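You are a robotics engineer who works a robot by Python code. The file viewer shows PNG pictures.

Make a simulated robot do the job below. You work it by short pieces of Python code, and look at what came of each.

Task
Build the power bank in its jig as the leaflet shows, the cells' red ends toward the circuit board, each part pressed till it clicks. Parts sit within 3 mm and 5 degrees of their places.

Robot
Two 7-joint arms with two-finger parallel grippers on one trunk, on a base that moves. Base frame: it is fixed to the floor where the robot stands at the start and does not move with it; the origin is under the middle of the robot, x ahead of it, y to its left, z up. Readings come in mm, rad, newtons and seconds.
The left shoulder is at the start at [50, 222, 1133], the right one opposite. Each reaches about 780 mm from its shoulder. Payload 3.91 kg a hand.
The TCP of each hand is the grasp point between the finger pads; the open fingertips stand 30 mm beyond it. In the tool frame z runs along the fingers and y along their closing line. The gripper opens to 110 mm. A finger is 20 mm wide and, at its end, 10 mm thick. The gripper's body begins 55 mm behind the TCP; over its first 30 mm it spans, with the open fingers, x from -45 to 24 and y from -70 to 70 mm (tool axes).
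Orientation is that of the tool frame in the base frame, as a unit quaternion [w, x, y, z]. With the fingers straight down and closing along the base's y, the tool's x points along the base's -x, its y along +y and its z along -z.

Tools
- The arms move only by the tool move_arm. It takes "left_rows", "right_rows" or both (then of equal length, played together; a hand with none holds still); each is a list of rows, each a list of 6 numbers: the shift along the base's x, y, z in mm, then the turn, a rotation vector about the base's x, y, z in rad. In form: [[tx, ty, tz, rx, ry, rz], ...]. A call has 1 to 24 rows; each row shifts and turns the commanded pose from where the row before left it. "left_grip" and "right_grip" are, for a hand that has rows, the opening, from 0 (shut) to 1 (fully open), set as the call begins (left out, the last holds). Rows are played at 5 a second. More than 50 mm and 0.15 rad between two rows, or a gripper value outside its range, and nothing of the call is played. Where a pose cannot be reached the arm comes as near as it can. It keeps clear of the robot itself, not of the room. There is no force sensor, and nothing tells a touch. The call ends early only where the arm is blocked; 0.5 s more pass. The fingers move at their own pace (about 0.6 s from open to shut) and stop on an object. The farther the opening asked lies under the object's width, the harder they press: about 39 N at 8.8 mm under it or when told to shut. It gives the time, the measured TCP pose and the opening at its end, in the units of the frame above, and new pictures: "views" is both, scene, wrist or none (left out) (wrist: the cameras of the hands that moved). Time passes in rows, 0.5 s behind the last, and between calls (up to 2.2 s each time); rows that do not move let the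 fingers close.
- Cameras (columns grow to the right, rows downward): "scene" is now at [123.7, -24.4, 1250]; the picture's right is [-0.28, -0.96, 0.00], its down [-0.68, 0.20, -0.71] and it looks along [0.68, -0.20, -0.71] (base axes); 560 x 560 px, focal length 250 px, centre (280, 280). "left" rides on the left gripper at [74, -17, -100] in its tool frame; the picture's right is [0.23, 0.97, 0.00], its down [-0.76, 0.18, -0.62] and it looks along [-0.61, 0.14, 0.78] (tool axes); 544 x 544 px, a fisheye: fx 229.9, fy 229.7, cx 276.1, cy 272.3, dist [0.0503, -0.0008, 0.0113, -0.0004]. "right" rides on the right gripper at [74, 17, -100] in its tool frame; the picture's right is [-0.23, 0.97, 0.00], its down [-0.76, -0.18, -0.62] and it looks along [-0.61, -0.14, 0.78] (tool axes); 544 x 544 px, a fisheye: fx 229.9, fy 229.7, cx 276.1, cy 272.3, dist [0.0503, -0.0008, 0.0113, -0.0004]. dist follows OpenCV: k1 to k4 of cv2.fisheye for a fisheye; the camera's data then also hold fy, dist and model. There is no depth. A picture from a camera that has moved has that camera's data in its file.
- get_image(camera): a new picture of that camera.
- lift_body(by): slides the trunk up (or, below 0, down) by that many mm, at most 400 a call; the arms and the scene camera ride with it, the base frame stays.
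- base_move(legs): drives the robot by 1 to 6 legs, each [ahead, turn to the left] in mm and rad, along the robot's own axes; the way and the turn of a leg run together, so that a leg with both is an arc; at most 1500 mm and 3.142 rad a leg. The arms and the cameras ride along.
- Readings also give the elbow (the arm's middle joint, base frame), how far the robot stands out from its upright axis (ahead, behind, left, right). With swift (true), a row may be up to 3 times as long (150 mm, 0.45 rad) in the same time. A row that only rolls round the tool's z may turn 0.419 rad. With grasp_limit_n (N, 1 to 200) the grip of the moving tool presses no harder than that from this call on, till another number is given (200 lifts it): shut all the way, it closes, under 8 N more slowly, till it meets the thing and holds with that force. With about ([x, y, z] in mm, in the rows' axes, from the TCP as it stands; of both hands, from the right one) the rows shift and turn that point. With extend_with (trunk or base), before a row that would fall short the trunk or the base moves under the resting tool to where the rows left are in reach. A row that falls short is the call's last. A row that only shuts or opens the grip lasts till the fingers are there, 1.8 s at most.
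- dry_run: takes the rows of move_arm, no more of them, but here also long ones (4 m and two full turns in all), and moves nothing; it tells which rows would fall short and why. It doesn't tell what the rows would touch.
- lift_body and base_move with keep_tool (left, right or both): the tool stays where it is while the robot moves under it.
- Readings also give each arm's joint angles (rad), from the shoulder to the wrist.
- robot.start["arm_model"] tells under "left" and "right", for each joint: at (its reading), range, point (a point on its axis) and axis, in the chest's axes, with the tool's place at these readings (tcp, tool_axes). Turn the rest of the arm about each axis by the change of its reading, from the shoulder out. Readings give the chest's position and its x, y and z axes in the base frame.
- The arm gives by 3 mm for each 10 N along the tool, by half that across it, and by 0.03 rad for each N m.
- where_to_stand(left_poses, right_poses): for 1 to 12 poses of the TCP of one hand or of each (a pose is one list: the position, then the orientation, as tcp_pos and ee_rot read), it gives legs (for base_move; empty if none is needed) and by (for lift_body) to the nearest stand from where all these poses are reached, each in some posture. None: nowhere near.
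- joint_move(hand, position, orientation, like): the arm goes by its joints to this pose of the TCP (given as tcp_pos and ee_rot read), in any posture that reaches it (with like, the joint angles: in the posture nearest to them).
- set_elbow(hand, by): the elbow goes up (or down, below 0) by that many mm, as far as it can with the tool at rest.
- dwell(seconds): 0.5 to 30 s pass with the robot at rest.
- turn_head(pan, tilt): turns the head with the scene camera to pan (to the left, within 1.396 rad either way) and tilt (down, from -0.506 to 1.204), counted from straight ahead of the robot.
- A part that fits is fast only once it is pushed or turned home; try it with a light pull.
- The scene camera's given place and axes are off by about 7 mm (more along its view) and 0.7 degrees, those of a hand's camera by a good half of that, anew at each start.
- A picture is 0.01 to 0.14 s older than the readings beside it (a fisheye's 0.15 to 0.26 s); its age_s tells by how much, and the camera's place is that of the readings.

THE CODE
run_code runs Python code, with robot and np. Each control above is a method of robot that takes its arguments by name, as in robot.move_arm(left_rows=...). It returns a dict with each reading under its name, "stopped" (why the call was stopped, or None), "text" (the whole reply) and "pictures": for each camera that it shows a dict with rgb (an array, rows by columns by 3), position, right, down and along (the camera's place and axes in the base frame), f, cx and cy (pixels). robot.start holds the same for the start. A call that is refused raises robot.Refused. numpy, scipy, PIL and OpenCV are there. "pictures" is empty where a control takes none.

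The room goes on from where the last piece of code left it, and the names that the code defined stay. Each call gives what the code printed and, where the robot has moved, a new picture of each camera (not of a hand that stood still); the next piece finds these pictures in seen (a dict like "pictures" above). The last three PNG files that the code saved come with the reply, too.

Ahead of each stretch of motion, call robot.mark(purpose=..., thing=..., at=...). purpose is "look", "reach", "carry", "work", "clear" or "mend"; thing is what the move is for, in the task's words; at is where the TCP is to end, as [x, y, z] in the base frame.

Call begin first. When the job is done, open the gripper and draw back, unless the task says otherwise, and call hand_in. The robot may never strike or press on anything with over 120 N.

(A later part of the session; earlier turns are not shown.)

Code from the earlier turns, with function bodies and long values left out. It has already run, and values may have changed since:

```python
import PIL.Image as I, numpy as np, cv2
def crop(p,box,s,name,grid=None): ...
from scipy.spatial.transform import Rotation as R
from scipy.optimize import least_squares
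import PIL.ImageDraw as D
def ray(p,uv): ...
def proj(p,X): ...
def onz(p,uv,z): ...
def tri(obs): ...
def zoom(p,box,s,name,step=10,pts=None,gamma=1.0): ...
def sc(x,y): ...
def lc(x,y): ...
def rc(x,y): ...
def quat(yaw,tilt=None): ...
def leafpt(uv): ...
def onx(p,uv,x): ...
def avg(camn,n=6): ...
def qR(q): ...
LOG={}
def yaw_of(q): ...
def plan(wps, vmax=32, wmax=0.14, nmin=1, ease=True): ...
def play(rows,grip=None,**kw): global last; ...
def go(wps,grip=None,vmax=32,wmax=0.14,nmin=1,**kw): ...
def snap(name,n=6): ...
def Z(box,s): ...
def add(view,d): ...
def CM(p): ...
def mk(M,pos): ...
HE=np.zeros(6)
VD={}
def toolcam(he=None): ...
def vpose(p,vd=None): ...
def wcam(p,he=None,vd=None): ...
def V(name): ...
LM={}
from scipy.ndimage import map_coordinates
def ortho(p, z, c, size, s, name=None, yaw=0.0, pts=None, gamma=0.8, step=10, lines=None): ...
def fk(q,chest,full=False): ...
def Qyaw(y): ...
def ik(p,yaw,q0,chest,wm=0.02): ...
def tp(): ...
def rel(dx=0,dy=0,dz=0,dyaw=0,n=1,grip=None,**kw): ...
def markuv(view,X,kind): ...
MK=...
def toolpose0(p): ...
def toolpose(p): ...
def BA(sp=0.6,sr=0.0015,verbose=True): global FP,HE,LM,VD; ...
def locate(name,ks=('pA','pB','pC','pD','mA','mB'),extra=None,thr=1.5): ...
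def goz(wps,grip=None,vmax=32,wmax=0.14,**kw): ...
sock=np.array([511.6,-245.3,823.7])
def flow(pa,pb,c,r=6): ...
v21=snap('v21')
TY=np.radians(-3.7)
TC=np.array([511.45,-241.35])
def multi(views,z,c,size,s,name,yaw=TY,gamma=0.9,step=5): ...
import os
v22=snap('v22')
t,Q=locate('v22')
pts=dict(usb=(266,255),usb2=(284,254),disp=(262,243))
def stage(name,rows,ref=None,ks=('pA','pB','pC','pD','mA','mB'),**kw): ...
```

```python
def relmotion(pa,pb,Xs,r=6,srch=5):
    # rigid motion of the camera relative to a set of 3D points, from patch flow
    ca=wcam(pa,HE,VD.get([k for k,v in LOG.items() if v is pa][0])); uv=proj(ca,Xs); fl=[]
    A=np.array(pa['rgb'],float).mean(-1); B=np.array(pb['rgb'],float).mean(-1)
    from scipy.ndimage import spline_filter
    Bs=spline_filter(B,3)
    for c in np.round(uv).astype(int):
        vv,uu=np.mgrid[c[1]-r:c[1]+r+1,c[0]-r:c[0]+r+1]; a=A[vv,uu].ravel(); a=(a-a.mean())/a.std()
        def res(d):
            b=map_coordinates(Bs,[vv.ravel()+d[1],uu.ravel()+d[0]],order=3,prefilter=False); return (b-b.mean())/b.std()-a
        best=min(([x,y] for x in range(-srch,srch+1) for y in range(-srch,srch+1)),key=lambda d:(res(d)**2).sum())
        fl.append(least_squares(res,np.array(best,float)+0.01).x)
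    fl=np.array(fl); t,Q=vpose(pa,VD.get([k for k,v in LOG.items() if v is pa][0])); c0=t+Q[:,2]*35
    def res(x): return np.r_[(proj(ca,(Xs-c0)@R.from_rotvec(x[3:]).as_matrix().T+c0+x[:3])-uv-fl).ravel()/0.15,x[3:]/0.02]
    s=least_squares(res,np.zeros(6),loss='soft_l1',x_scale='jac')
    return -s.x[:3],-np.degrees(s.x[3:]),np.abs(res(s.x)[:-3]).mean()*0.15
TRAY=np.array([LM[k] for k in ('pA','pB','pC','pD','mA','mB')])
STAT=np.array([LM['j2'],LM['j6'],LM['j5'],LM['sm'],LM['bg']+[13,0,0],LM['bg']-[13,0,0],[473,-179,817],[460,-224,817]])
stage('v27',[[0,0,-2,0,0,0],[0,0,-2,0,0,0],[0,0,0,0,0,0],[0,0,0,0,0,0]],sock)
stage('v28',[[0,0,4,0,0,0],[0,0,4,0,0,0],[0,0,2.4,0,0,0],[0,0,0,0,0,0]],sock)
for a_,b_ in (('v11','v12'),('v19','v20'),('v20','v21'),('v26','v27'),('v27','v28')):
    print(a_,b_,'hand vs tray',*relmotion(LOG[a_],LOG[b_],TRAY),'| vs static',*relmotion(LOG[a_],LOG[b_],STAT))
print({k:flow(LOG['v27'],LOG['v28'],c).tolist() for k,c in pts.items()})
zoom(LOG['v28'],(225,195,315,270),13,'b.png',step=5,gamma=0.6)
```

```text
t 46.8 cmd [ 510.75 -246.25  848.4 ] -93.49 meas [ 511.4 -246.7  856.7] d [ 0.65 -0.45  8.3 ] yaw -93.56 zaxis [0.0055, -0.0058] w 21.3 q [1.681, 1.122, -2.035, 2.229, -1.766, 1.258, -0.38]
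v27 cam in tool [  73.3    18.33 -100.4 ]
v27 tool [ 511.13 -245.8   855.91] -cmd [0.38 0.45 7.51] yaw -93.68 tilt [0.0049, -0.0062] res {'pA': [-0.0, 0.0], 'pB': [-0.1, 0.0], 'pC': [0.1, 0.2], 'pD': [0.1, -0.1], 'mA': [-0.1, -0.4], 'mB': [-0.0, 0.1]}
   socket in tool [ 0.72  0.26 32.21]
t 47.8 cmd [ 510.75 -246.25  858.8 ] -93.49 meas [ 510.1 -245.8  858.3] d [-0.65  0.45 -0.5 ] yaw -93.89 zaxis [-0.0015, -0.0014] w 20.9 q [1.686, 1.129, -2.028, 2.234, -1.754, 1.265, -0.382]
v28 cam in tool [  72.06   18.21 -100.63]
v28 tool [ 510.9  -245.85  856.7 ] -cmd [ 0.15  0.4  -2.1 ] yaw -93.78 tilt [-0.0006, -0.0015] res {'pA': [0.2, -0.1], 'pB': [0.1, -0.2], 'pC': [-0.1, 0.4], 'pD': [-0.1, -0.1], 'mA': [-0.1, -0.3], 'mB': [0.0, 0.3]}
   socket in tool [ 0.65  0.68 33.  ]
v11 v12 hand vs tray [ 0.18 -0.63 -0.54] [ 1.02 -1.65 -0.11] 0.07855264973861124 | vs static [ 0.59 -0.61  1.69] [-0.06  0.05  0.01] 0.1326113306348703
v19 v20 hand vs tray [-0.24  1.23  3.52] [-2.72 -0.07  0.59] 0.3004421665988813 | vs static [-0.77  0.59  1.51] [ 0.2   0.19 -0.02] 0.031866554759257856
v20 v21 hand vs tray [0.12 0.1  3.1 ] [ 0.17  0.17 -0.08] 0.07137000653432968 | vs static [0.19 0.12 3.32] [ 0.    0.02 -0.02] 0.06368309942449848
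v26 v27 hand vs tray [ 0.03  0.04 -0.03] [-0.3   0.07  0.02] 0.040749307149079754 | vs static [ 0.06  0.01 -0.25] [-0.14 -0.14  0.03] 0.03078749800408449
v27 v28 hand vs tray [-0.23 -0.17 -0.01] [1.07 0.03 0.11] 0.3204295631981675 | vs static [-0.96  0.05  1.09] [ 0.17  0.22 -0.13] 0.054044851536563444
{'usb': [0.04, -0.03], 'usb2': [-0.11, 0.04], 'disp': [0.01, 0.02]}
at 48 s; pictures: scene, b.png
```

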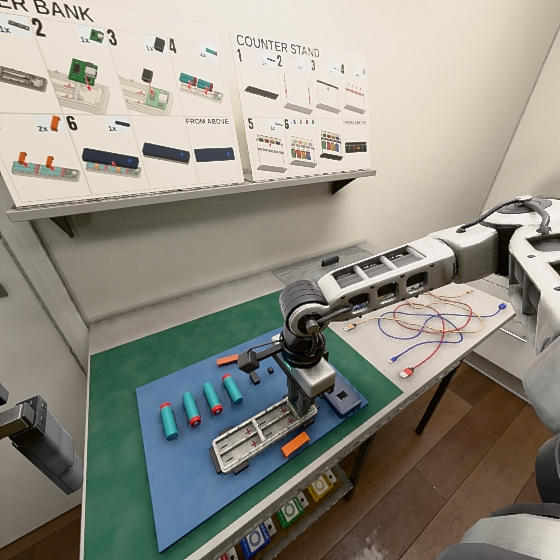

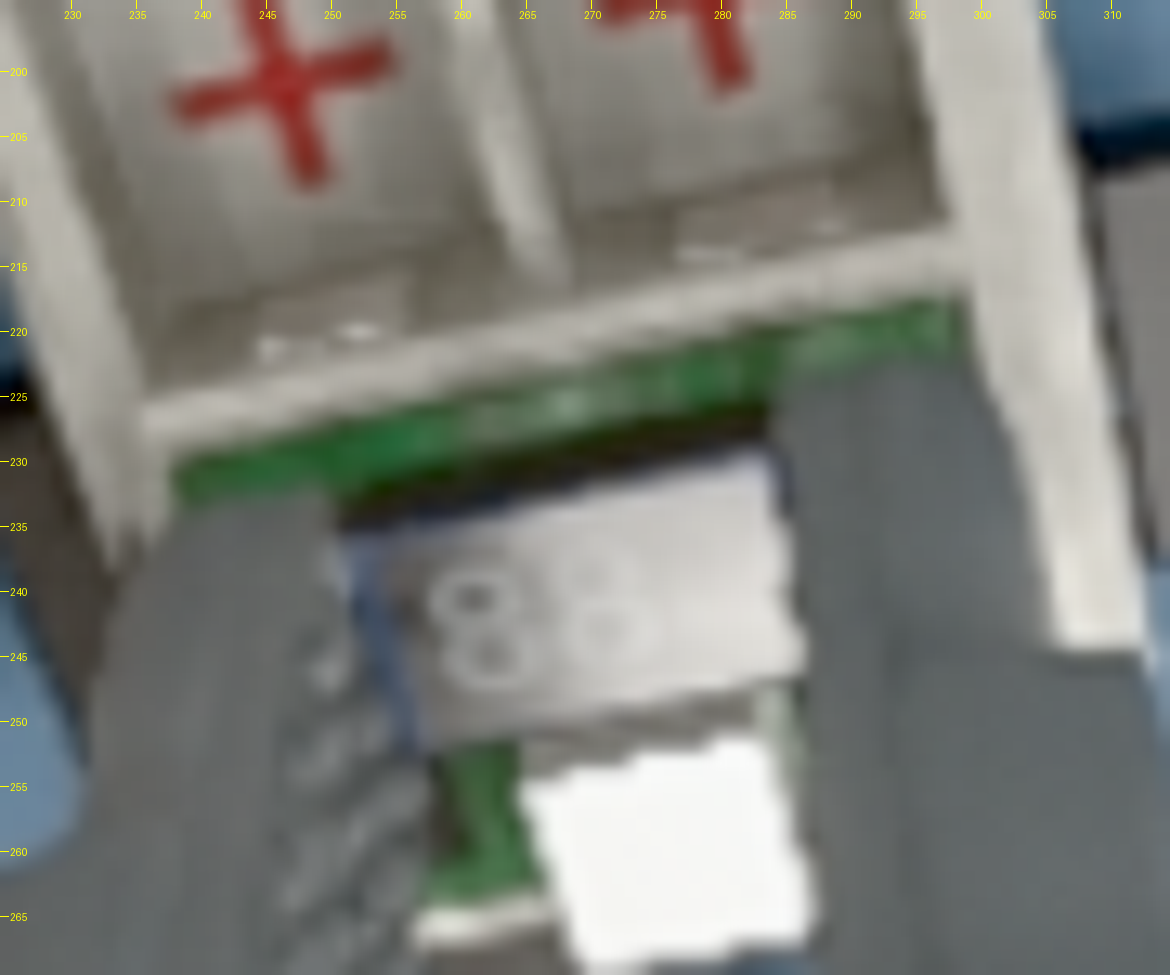

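```python
play([[0,0,-1.8,0,0,0],[0,0,-1.5,0,0,0]])
robot.mark(purpose="clear",thing="display module",at=[510.8,-246.2,880])
play([[0,0,0,0,0,0],[0,0,0,0,0,0],[0,0,6,0,0,0],[0,0,18,0,0,0]],grip=0.30)
v29=snap('v29'); v29['free']=True; locate('v29')
zoom(v29,(215,165,325,260),11,'b.png',step=5,gamma=0.7,pts=proj(V('v29'),[LM['pegA'],LM['pegB']]))
ortho(V('v14'),817.5,(620,-100),(110,170),7.5,'a.png',step=10)
```

```text
t 48.4 cmd [ 510.75 -246.25  855.5 ] -93.49 meas [ 509.7 -245.9  856.9] d [-1.05  0.35  1.4 ] yaw -93.81 zaxis [-0.0014, 0.0015] w 20.9 q [1.679, 1.127, -2.03, 2.231, -1.761, 1.258, -0.384]
t 49.9 cmd [ 510.75 -246.25  879.5 ] -93.49 meas [ 511.4 -245.3  878.9] d [ 0.65  0.95 -0.6 ] yaw -93.81 zaxis [-0.0014, 0.0015] w 33.3 q [1.747, 1.143, -2.016, 2.257, -1.696, 1.306, -0.394]
v29 cam in tool [  72.19   16.3  -101.23]
v29 tool [ 510.88 -245.97  879.32] -cmd [ 0.13  0.28 -0.18] yaw -93.73 tilt [-0.0001, 0.0004] res {'pA': [0.0, 0.1], 'pB': [-0.0, 0.0], 'pC': [0.1, 0.0], 'pD': [-0.0, -0.0], 'mA': [-0.1, -0.1], 'mB': [-0.0, 0.0]}
at 50 s; pictures: scene, right, b.png, a.png
```

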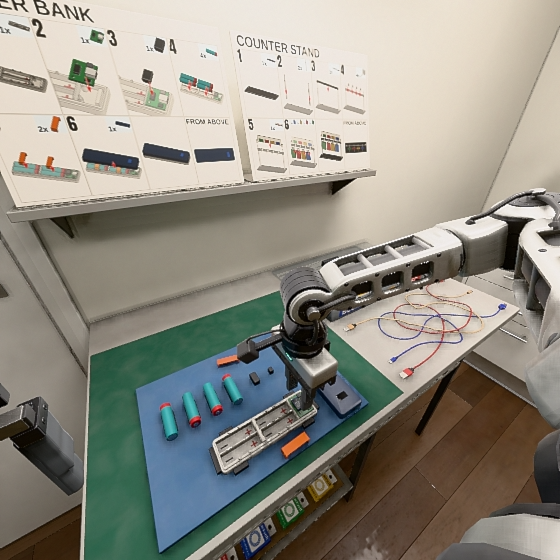

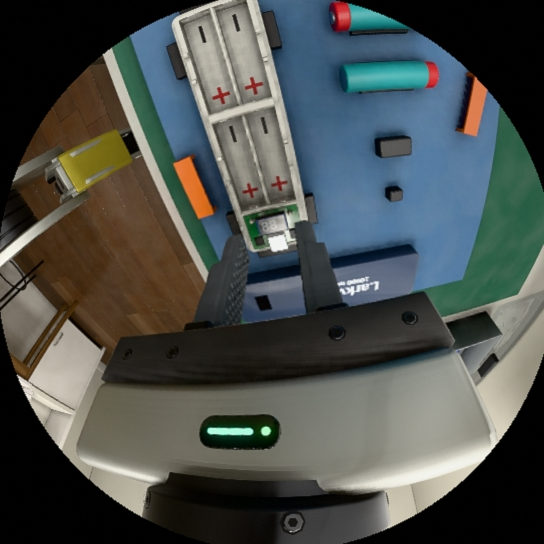

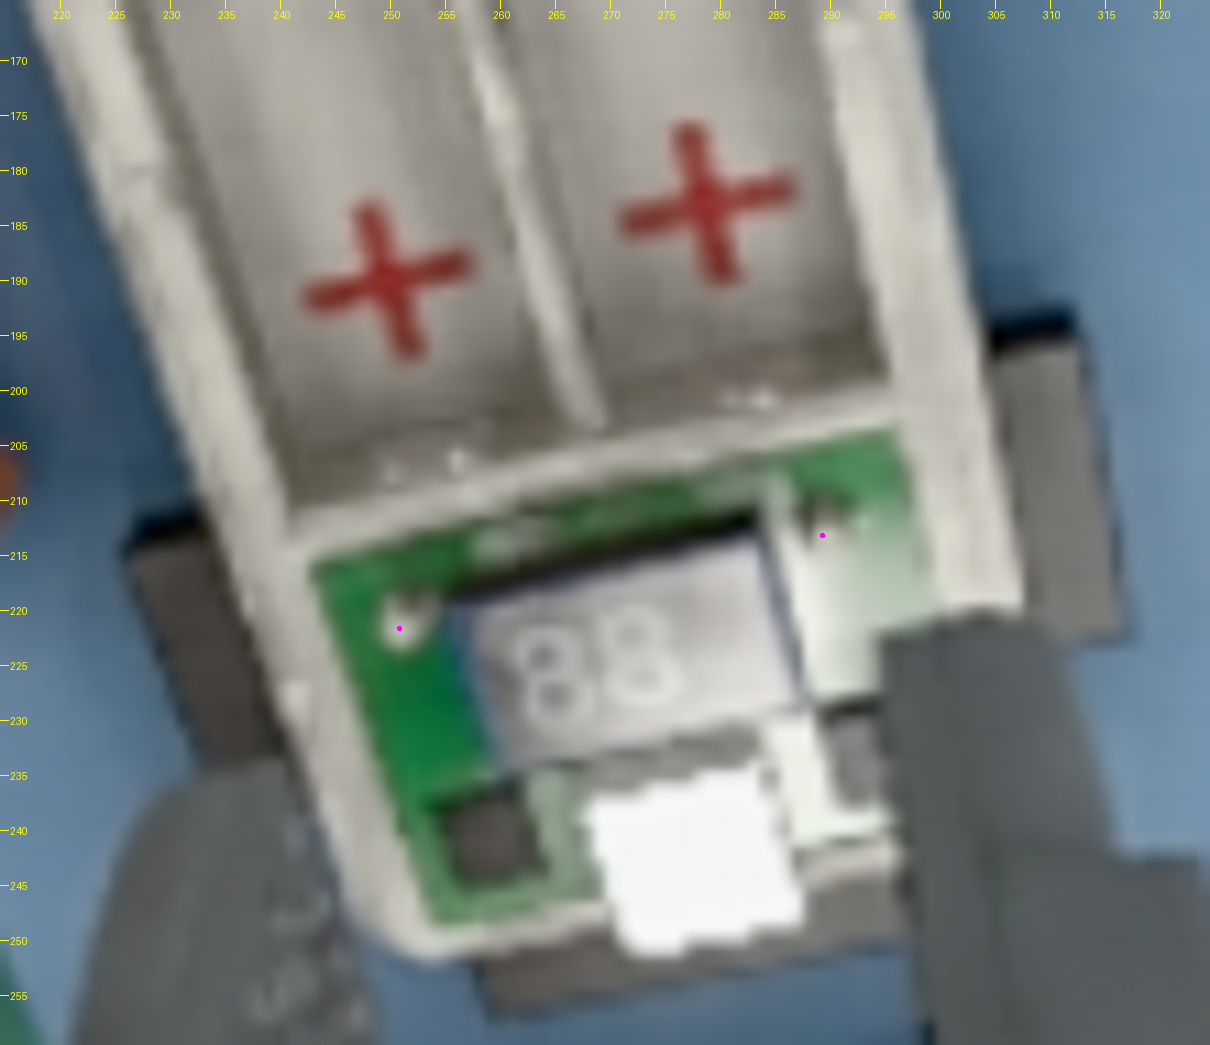

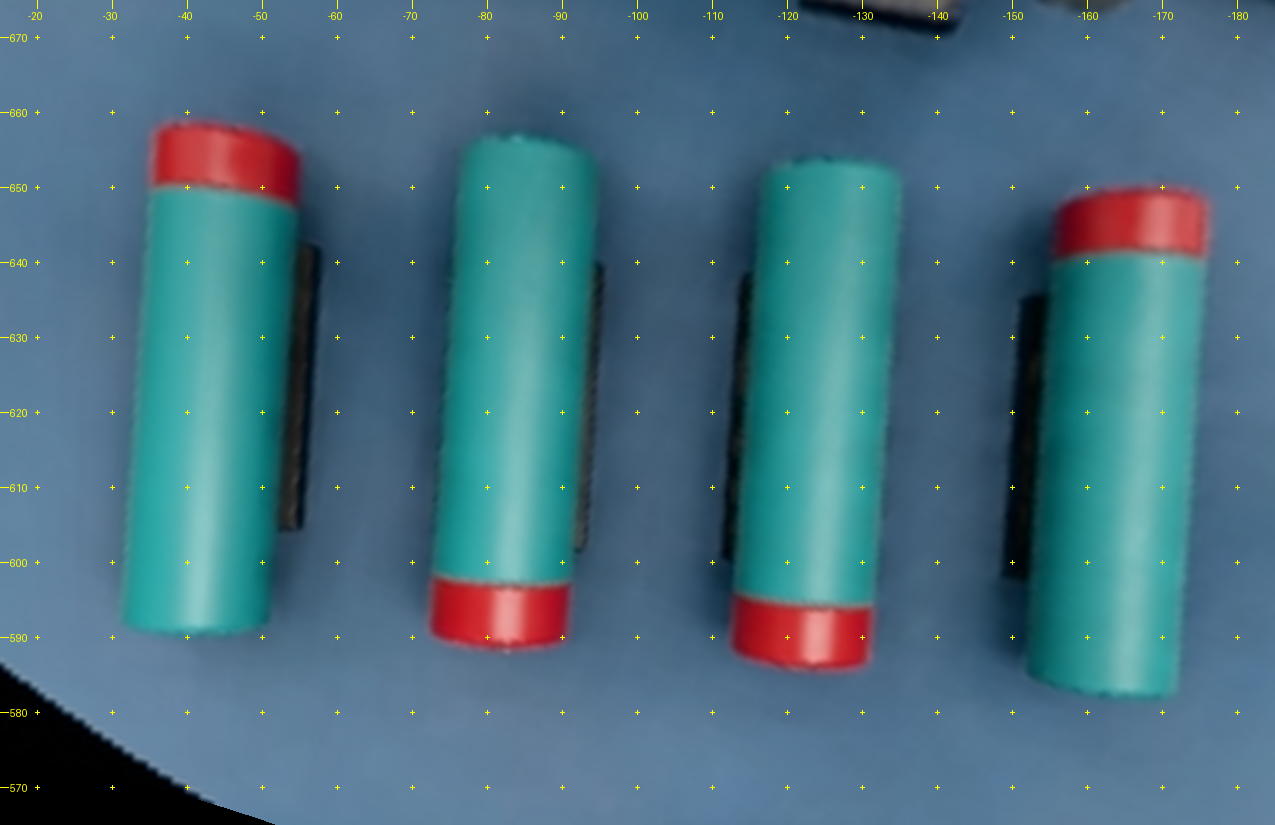

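```python
# tray frame: origin midway between the pegs; a = across (about base +x), b = along (about base +y)
mk_=np.array([LM[k][:2] for k in MK]); cen=[(LM['pA']+LM['pB'])/2,(LM['mA']+LM['mB'])/2,(LM['pC']+LM['pD'])/2,(LM['mC']+LM['mD'])/2]
cen=np.array(cen)[:,:2]; dv=cen[-1]-cen[0]; TY=-np.arctan2(dv[0],dv[1]); print(np.degrees(TY))
ea=np.array([np.cos(TY),np.sin(TY)]); eb=np.array([-np.sin(TY),np.cos(TY)])
pg=(LM['pegA']+LM['pegB'])[:2]/2; TC=pg+ea*np.mean((cen-pg)@ea); print(TC,pg)
def T2(X): X=np.array(X); return np.array([(X[:2]-TC)@ea,(X[:2]-TC)@eb,X[2]]).round(2)
def W(a,b,z): return np.r_[TC+a*ea+b*eb,z]
for k in list(MK)+['pegA','pegB','dA','n1','n2','n3','n4','inA','inB']: print(k,T2(LM[k]),end='; ')
def tview(v,z,b0,b1,s,wa=64,gamma=0.9):
    c=W(0,(b0+b1)/2,z); o=ortho(V(v),z,c,(wa,b1-b0),s,yaw=TY)
    im=I.fromarray((255*(o.clip(0,255)/255)**gamma).astype(np.uint8)); d=D.Draw(im)
    for b in range(int(np.ceil(b0/5)*5),int(b1),5):
        x=(b1-b)*s; d.line([x,0,x,6],fill=(255,255,0))
        if b%10==0: d.text((x-6,7),str(b),fill=(255,255,0))
        for a in range(-30,31,5):
            y=(wa/2-a)*s; d.point([(x,y),(x+1,y),(x-1,y),(x,y+1),(x,y-1)],fill=(255,0,255))
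    d.text((3,22),v+' z%g'%z,fill=(255,255,255)); return im
def stack(ims,name):
    im=I.new('RGB',(max(i.width for i in ims),sum(i.height for i in ims))); y=0
    for i in ims: im.paste(i,(0,y)); y+=i.height
    im.save(name)
stack([tview(v,819.8,0,160,8,wa=56) for v in ('v2','v29','v3')],'a.png')
stack([tview(v,823.3,0,160,8,wa=56) for v in ('v2','v29','v3')],'b.png')
stack([tview(v,810.6,0,160,8,wa=56) for v in ('v2','v29','v3')],'c.png')
```

```text
-3.779224650742932
[ 511.75 -241.38] [ 511.49 -241.36]
pA [-11.17  19.51 810.62]; pB [ 11.17  19.52 810.57]; pC [-11.19  91.35 810.62]; pD [ 11.2   91.44 810.63]; mA [-11.17  63.93 810.63]; mB [ 11.17  63.68 810.59]; mC [-11.16 135.42 810.63]; mD [ 11.16 135.36 810.63]; pegA [-14.85   0.01 824.56]; pegB [ 14.33  -0.01 824.56]; dA [-20.58  79.71 823.53]; n1 [-23.12 123.33 819.56]; n2 [-22.49 104.28 822.15]; n3 [ 22.41 122.2  821.42]; n4 [ 22.5  104.58 821.18]; inA [-20.83 -27.38 819.21]; inB [ 20.59 -27.28 819.25];
at 50 s; pictures: a.png, b.png, c.png
```

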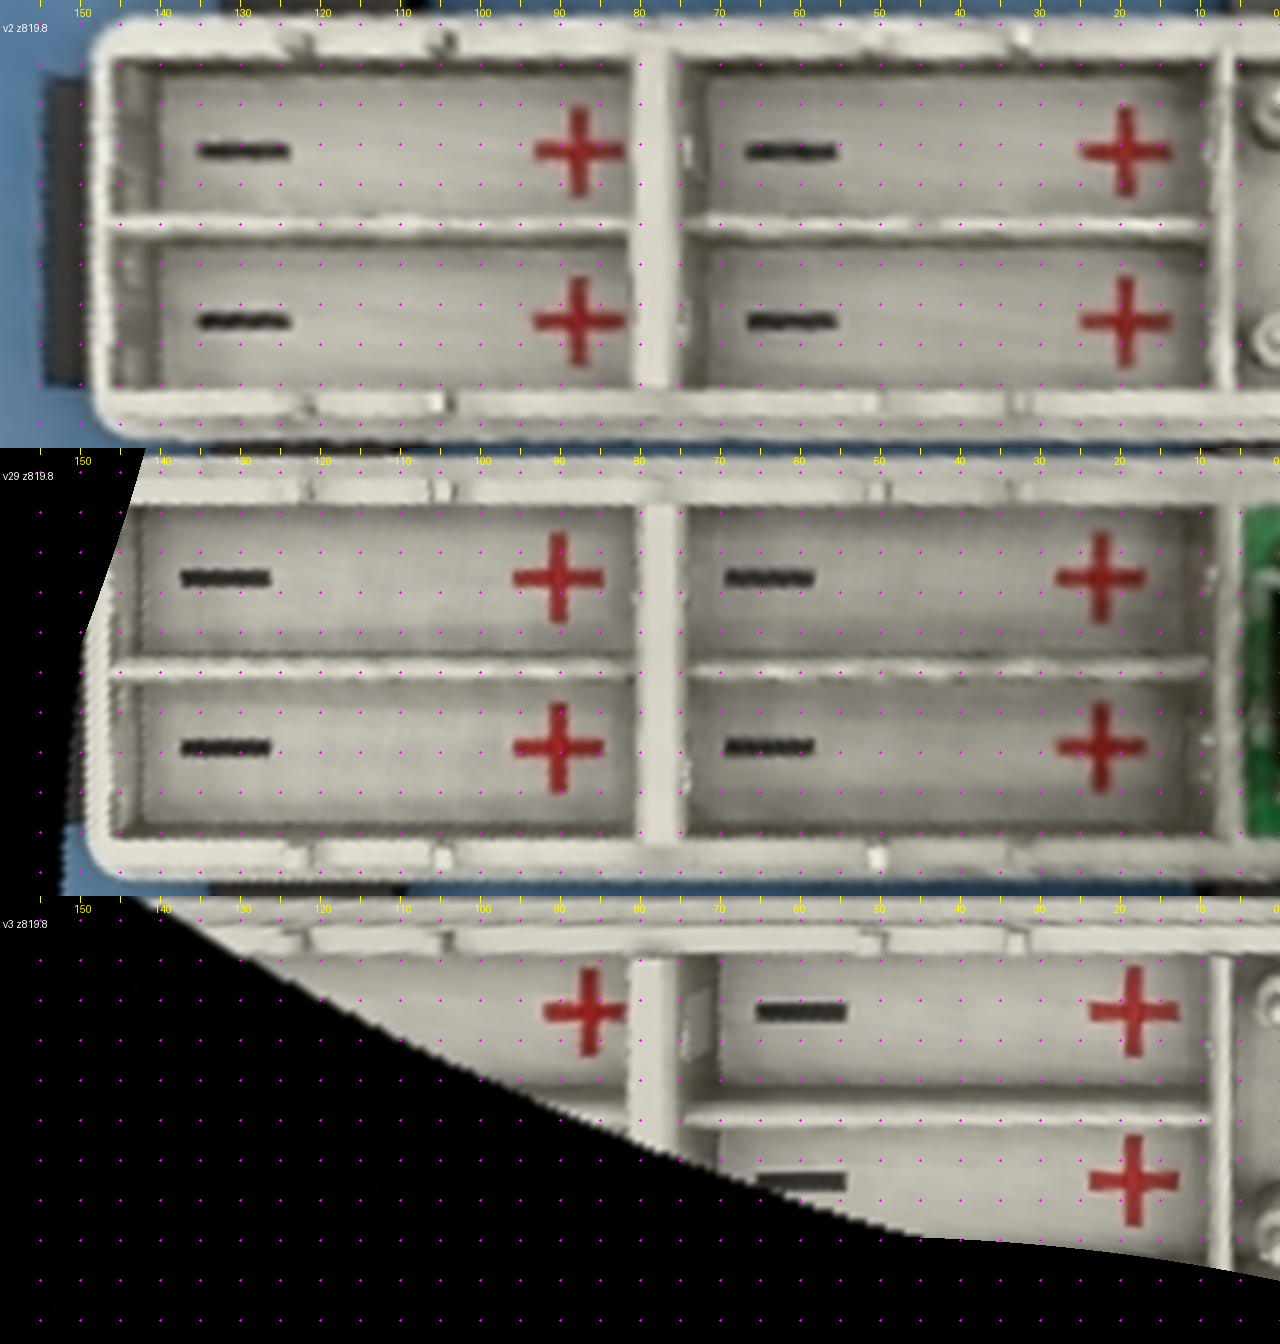

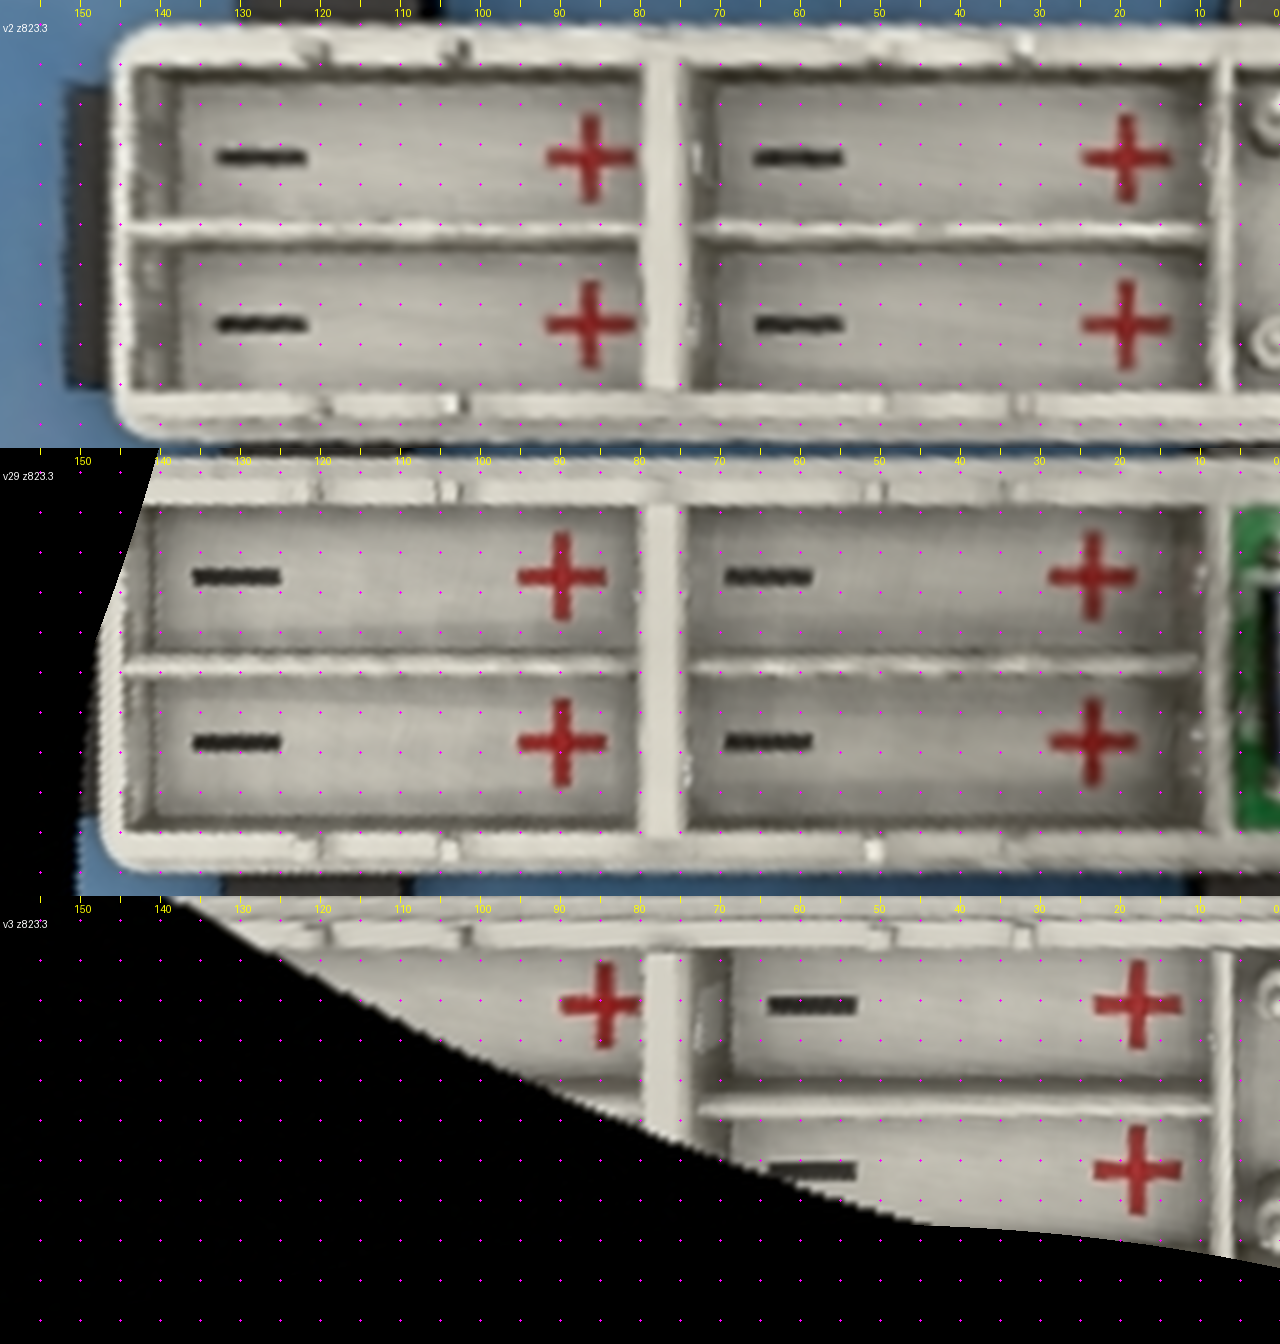

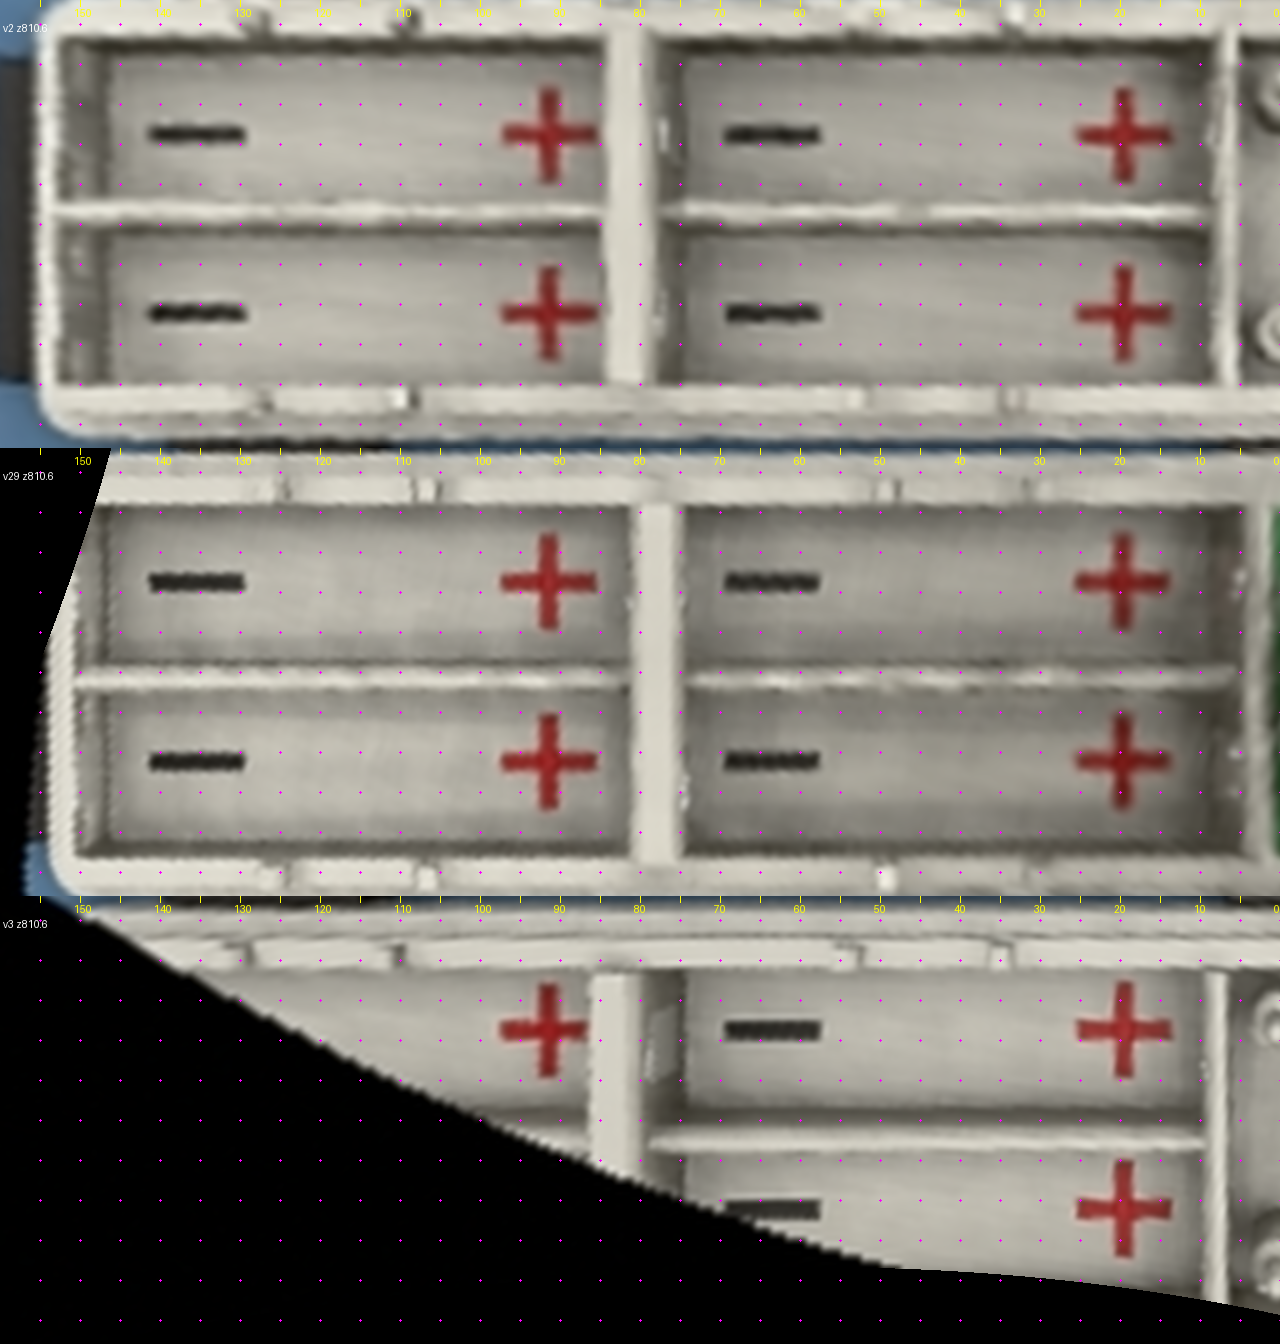

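```python
from scipy.ndimage import spline_filter
def edge_fit(model,x0,views,prior_sd,iters=4,srch=3.0,verbose=True):
    # model(x,cam)-> list of (X Nx3 polyline) ; edges found as strongest colour step along the normal
    x=np.array(x0,float); x0=x.copy(); ims=[np.array(c['rgb'],float)**0.7 for c in views]
    for it in range(iters):
        data=[]
        for c,im in zip(views,ims):
            for ci,X in enumerate(model(x,c)):
                uv=proj(c,X); tg=np.gradient(uv,axis=0); n=np.stack([-tg[:,1],tg[:,0]],1); n/=np.linalg.norm(n,axis=1,keepdims=True)+1e-9
                ss=np.arange(-srch-1,srch+1.01,0.25); pts=uv[:,None]+n[:,None]*ss[None,:,None]
                pr=np.stack([map_coordinates(im[...,k],[pts[...,1],pts[...,0]],order=1) for k in range(3)],-1)
                g=np.linalg.norm(pr[:,6:]-pr[:,:-6],axis=-1); sm=ss[3:-3]; g0=g*np.exp(-(sm/(1.2*srch))**2)
                j=g0.argmax(1); off=np.array([ (lambda w:(w*sm).sum()/w.sum())(np.clip(g[i]-0.6*g[i,j[i]],0,None)*(np.abs(sm-sm[j[i]])<1.3)+1e-12) for i in range(len(j))])
                ok=(g[np.arange(len(j)),j]>3)&(np.hypot(uv[:,0]-276,uv[:,1]-272)<268)&(uv.min(1)>3)
                data.append((c,ci,uv+n*off[:,None],n,ok))
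        def res(x):
            out=[];cache={}
            for c,ci,tgt,n,ok in data:
                if id(c) not in cache: cache[id(c)]=model(x,c)
                out.append((((proj(c,cache[id(c)][ci])-tgt)*n).sum(1))[ok]/0.3)
            return np.concatenate(out+[(x-x0)/np.array(prior_sd)])
        s=least_squares(res,x,loss='cauchy',x_scale='jac'); x=s.x; srch=max(1.5,srch*0.7)
    r=res(x)[:-len(x)]*0.3
    if verbose: print('  fit',x.round(2),'n',len(r),'med|r|',np.median(np.abs(r)).round(2))
    return x
def cellmodel(x,c,parts=('s','m','p','b'),srange=(-28,28)):
    # x: cx,cy,cz,yaw(deg, direction to red end),pitch(deg),L,r,band
    C=x[:3]; y,pi=np.radians(x[3]),np.radians(x[4]); L,r,band=x[5:8]
    u=np.array([np.cos(y)*np.cos(pi),np.sin(y)*np.cos(pi),np.sin(pi)]); o=np.array(c['position'])-C
    op=o-u*(o@u); d=np.linalg.norm(op); e1=op/d; e2=np.cross(u,e1); ph=np.arccos(r/d); out=[]
    if 's' in parts:
        for sg in (1,-1): out.append(C+np.linspace(*srange,20)[:,None]*u+r*(np.cos(ph)*e1+sg*np.sin(ph)*e2))
    th=np.linspace(-1.0,1.0,15)[:,None]
    def arc(s,front): return C+s*u+r*((1 if front else -1)*np.cos(th)*e1+np.sin(th)*e2)
    if 'm' in parts: out.append(arc(-L/2,(o@u)>-L/2))
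    if 'p' in parts: out.append(arc(L/2,(o@u)<L/2))
    if 'b' in parts: out.append(arc(L/2-band,True))
    return out
def drawfit(c,curves,box,s,name,gamma=0.8): zoom(c,box,s,name,pts=np.vstack([proj(c,X) for X in curves]),gamma=gamma)
CELL={}
for k,x0,vs in ((4,[616.5,-164.2,817.3,-3.8,0,65,9.2,8],['v14','v15','v3','v5','v13','v29']),(3,[619.3,-123.8,817.3,176.2,0,65,9.2,8],['v14','v15','v3','v5']),(2,[622,-83.7,817.3,176.2,0,65,9.2,8],['v14','v15','v3','v5']),(1,[624,-43.6,817.3,-3.8,0,65,9.2,8],['v14','v15','v2'])):
    CELL[k]=edge_fit(cellmodel,x0,[V(v) for v in vs],[3,3,3,3,0.01,1,0.3,1])
c=V('v14'); drawfit(c,sum([cellmodel(CELL[k],c) for k in CELL],[]),(135,25,410,225),4.5,'a.png')
c=V('v29'); drawfit(c,cellmodel(CELL[4],c),(320,40,460,110),9,'b.png')
```

```text
fit [ 616.12 -163.86  817.37   -3.86    0.     63.26    9.05    7.51] n 493 med|r| 0.25
  fit [ 619.63 -123.47  816.79  176.15    0.     63.19    9.09    7.54] n 340 med|r| 0.36
  fit [622.28 -83.48 817.17 176.19   0.    63.63   8.94   7.72] n 312 med|r| 0.37
  fit [623.86 -43.74 818.09  -3.92   0.    63.14   8.94   7.69] n 254 med|r| 0.19
at 50 s; pictures: a.png, b.png
```

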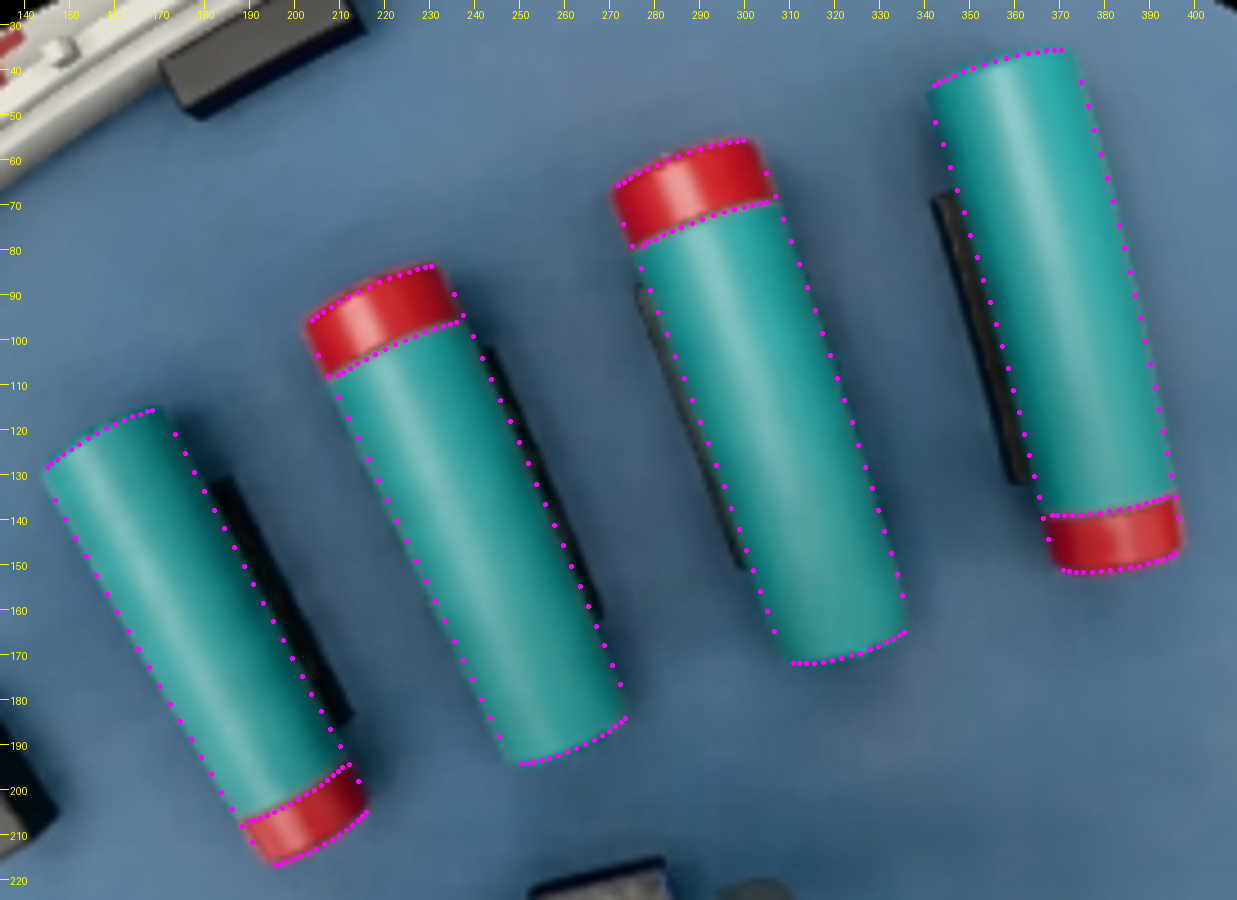

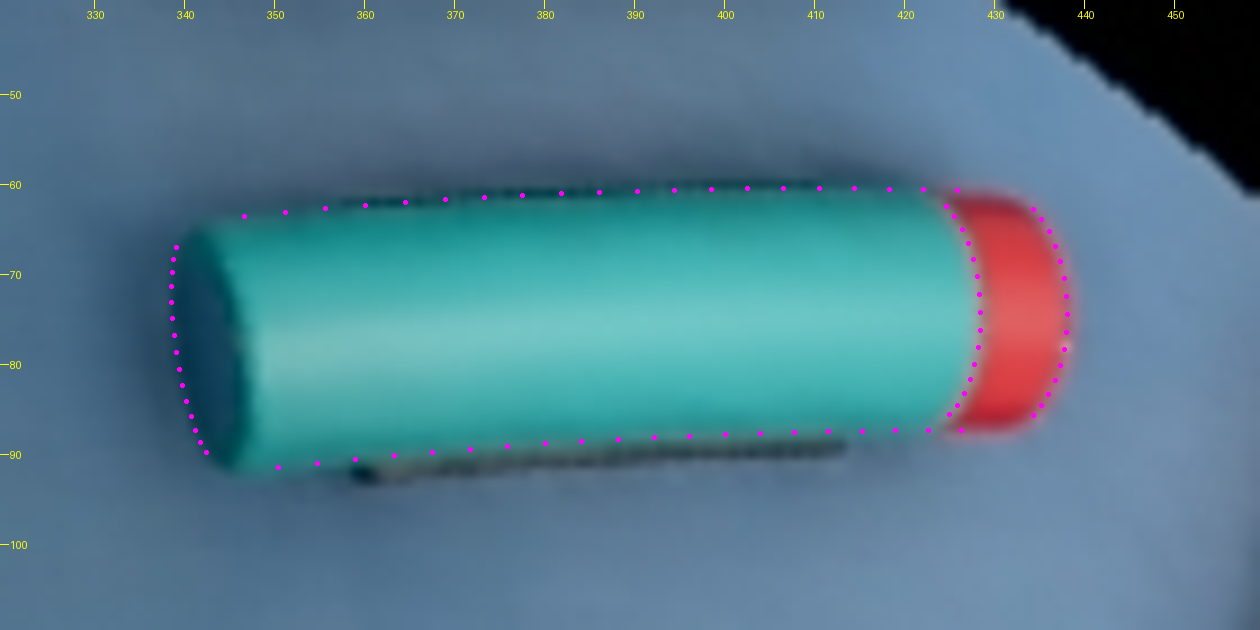

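```python
Y=TY-np.pi/2
robot.mark(purpose="reach",thing="first cell",at=[616.1,-163.9,845.5])
y0=np.radians(-3.8)
rows,_=plan([[600,-176,882,np.radians(-14)],[616.1,-163.9,868,y0]],vmax=26)
play(rows+[[0,0,-11,0,0,0],[0,0,-9,0,0,0],[0,0,-3,0,0,0]],grip=0.27)
rel(n=1,grip=0.0,grasp_limit_n=16); tp()
c1=snap('c1a'); c1['free']=True
def inhand(p,x0=(0,0,28.4,180,0,63.3,9.1,7.55),sd=(3,1,0.5,1,1.5,0.3,0.1,0.3)):
    c=toolcam(); c['rgb']=p['rgb']
    def model(x,c):
        a=cellmodel(x,c,parts=('m','p','b'))
        return a+cellmodel(x,c,parts=('s',),srange=(-29,-13))
    x=edge_fit(model,x0,[c],sd); drawfit(c,model(x,c),(225,160,315,295),8,'a.png'); return x
xc=inhand(c1)
```

```text
t 53.5 cmd [ 616.1 -163.9  845. ] -3.8 meas [ 615.5 -163.2  844.4] d [-0.6  0.7 -0.6] yaw -3.9 zaxis [-0.0019, 0.0041] w 29.2 q [1.614, 0.677, -1.957, 1.768, -1.604, 1.211, -1.984]
t 54.5 cmd [ 616.1 -163.9  845. ] -3.8 meas [ 615.3 -163.1  844.4] d [-0.8  0.8 -0.6] yaw -3.9 zaxis [-0.0019, 0.0041] w 17.3 q [1.614, 0.677, -1.957, 1.77, -1.604, 1.211, -1.984]
  tool [ 616.74 -163.94  844.58] d [ 0.64 -0.04 -0.42] yaw -3.89 zax [-0.0022, 0.0056]
c1a cam in tool [  71.32   15.7  -101.49]
  fit [ -0.38  -0.01  28.18 179.53   0.75  63.38   9.23   7.47] n 74 med|r| 0.08
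at 55 s; pictures: scene, right, a.png
```

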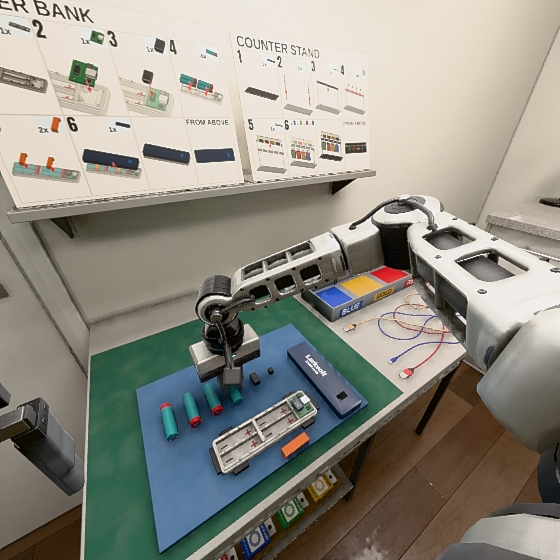

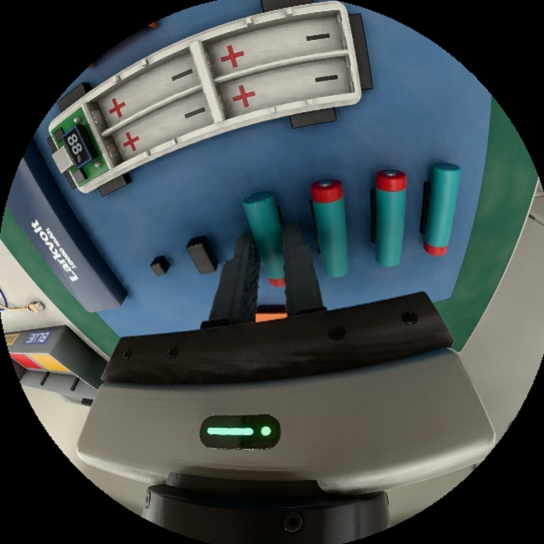

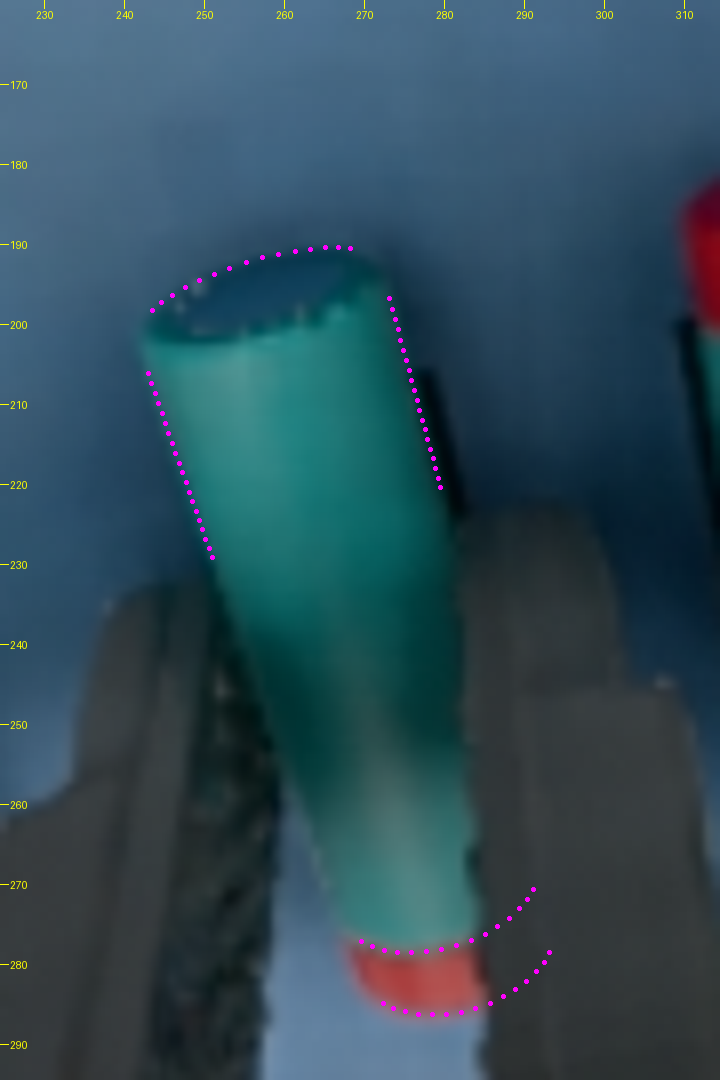

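```python
tgt=W(11.2,42.0,864)
robot.mark(purpose="carry",thing="first cell",at=[float(tgt[0]),float(tgt[1]),852])
goz([[616.1,-163.9,868,y0],[605,-168,880,np.radians(-14)],[tgt[0]+4,tgt[1]+1,876,Y+0.06],list(tgt+[-0.6,0,0])+[Y]],vmax=24)
p=snap('c1b'); p['free']=True
t,Q=locate('c1b',ks=('pC','pD','mC','mD','mA'))
def inhand(p,x0=(0,0,28.0,180,0,63.3,9.1,7.55),sd=(3,1,0.5,1,1.5,0.3,0.1,0.3),name='a.png'):
    c=toolcam(); c['rgb']=p['rgb']
    def model(x,c):
        a=cellmodel(x,c,parts=('m','p','b'))
        C=x[:3]; y,pi=np.radians(x[3]),np.radians(x[4]); u=np.array([np.cos(y)*np.cos(pi),np.sin(y)*np.cos(pi),np.sin(pi)])
        th=np.linspace(-1,1,15)[:,None]; e2=np.array([-u[1],u[0],0]); e1=np.cross(e2,u); e1=e1*np.sign(-e1[2])
        top=C-u*x[5]/2+x[6]*(np.cos(th)*e1+np.sin(th)*e2)
        return [a[0],a[1][:8] if proj(c,a[1][:1])[0,0]<proj(c,a[1][-1:])[0,0] else a[1][-8:],a[2][:8] if proj(c,a[2][:1])[0,0]<proj(c,a[2][-1:])[0,0] else a[2][-8:],top]+cellmodel(x,c,parts=('s',),srange=(-29,-13))
    x=edge_fit(model,x0,[c],sd,srch=2.5); drawfit(c,model(x,c),(215,160,325,295),8,name); return x
xc=inhand(p)
def cellworld(xc,t,Q):
    C=t+Q@xc[:3]; y,pi=np.radians(xc[3]),np.radians(xc[4]); u=Q@np.array([np.cos(y)*np.cos(pi),np.sin(y)*np.cos(pi),np.sin(pi)])
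    print('  cell centre',T2(C),'red end',T2(C+u*31.7),'other end',T2(C-u*31.7)); return T2(C)
cellworld(xc,t,Q)
```

```text
t 57.7 cmd [ 525.09 -200.21  864.  ] -93.78 meas [ 525.4 -200.2  864. ] d [0.31 0.01 0.  ] yaw -93.73 zaxis [-0.0026, 0.0057] w 17.3 q [1.658, 0.949, -1.984, 2.18, -1.724, 1.258, -0.264]
c1b cam in tool [  72.3    16.47 -100.15]
c1b tool [ 525.04 -199.9   864.77] -cmd [-0.05  0.31  0.77] yaw -93.74 tilt [-0.0022, 0.0037] res {'pC': [0.1, -0.1], 'pD': [0.1, -0.5], 'mC': [-0.1, 0.0], 'mD': [-0.1, 0.0], 'mA': [0.1, 1.5]}
  fit [ -0.12   0.03  28.21 179.59  -2.89  62.67   9.1    7.37] n 85 med|r| 0.11
  cell centre [ 10.49  42.25 836.55] red end [ 10.74  10.58 838.04] other end [ 10.23  73.91 835.07]
at 58 s; pictures: scene, right, a.png
```

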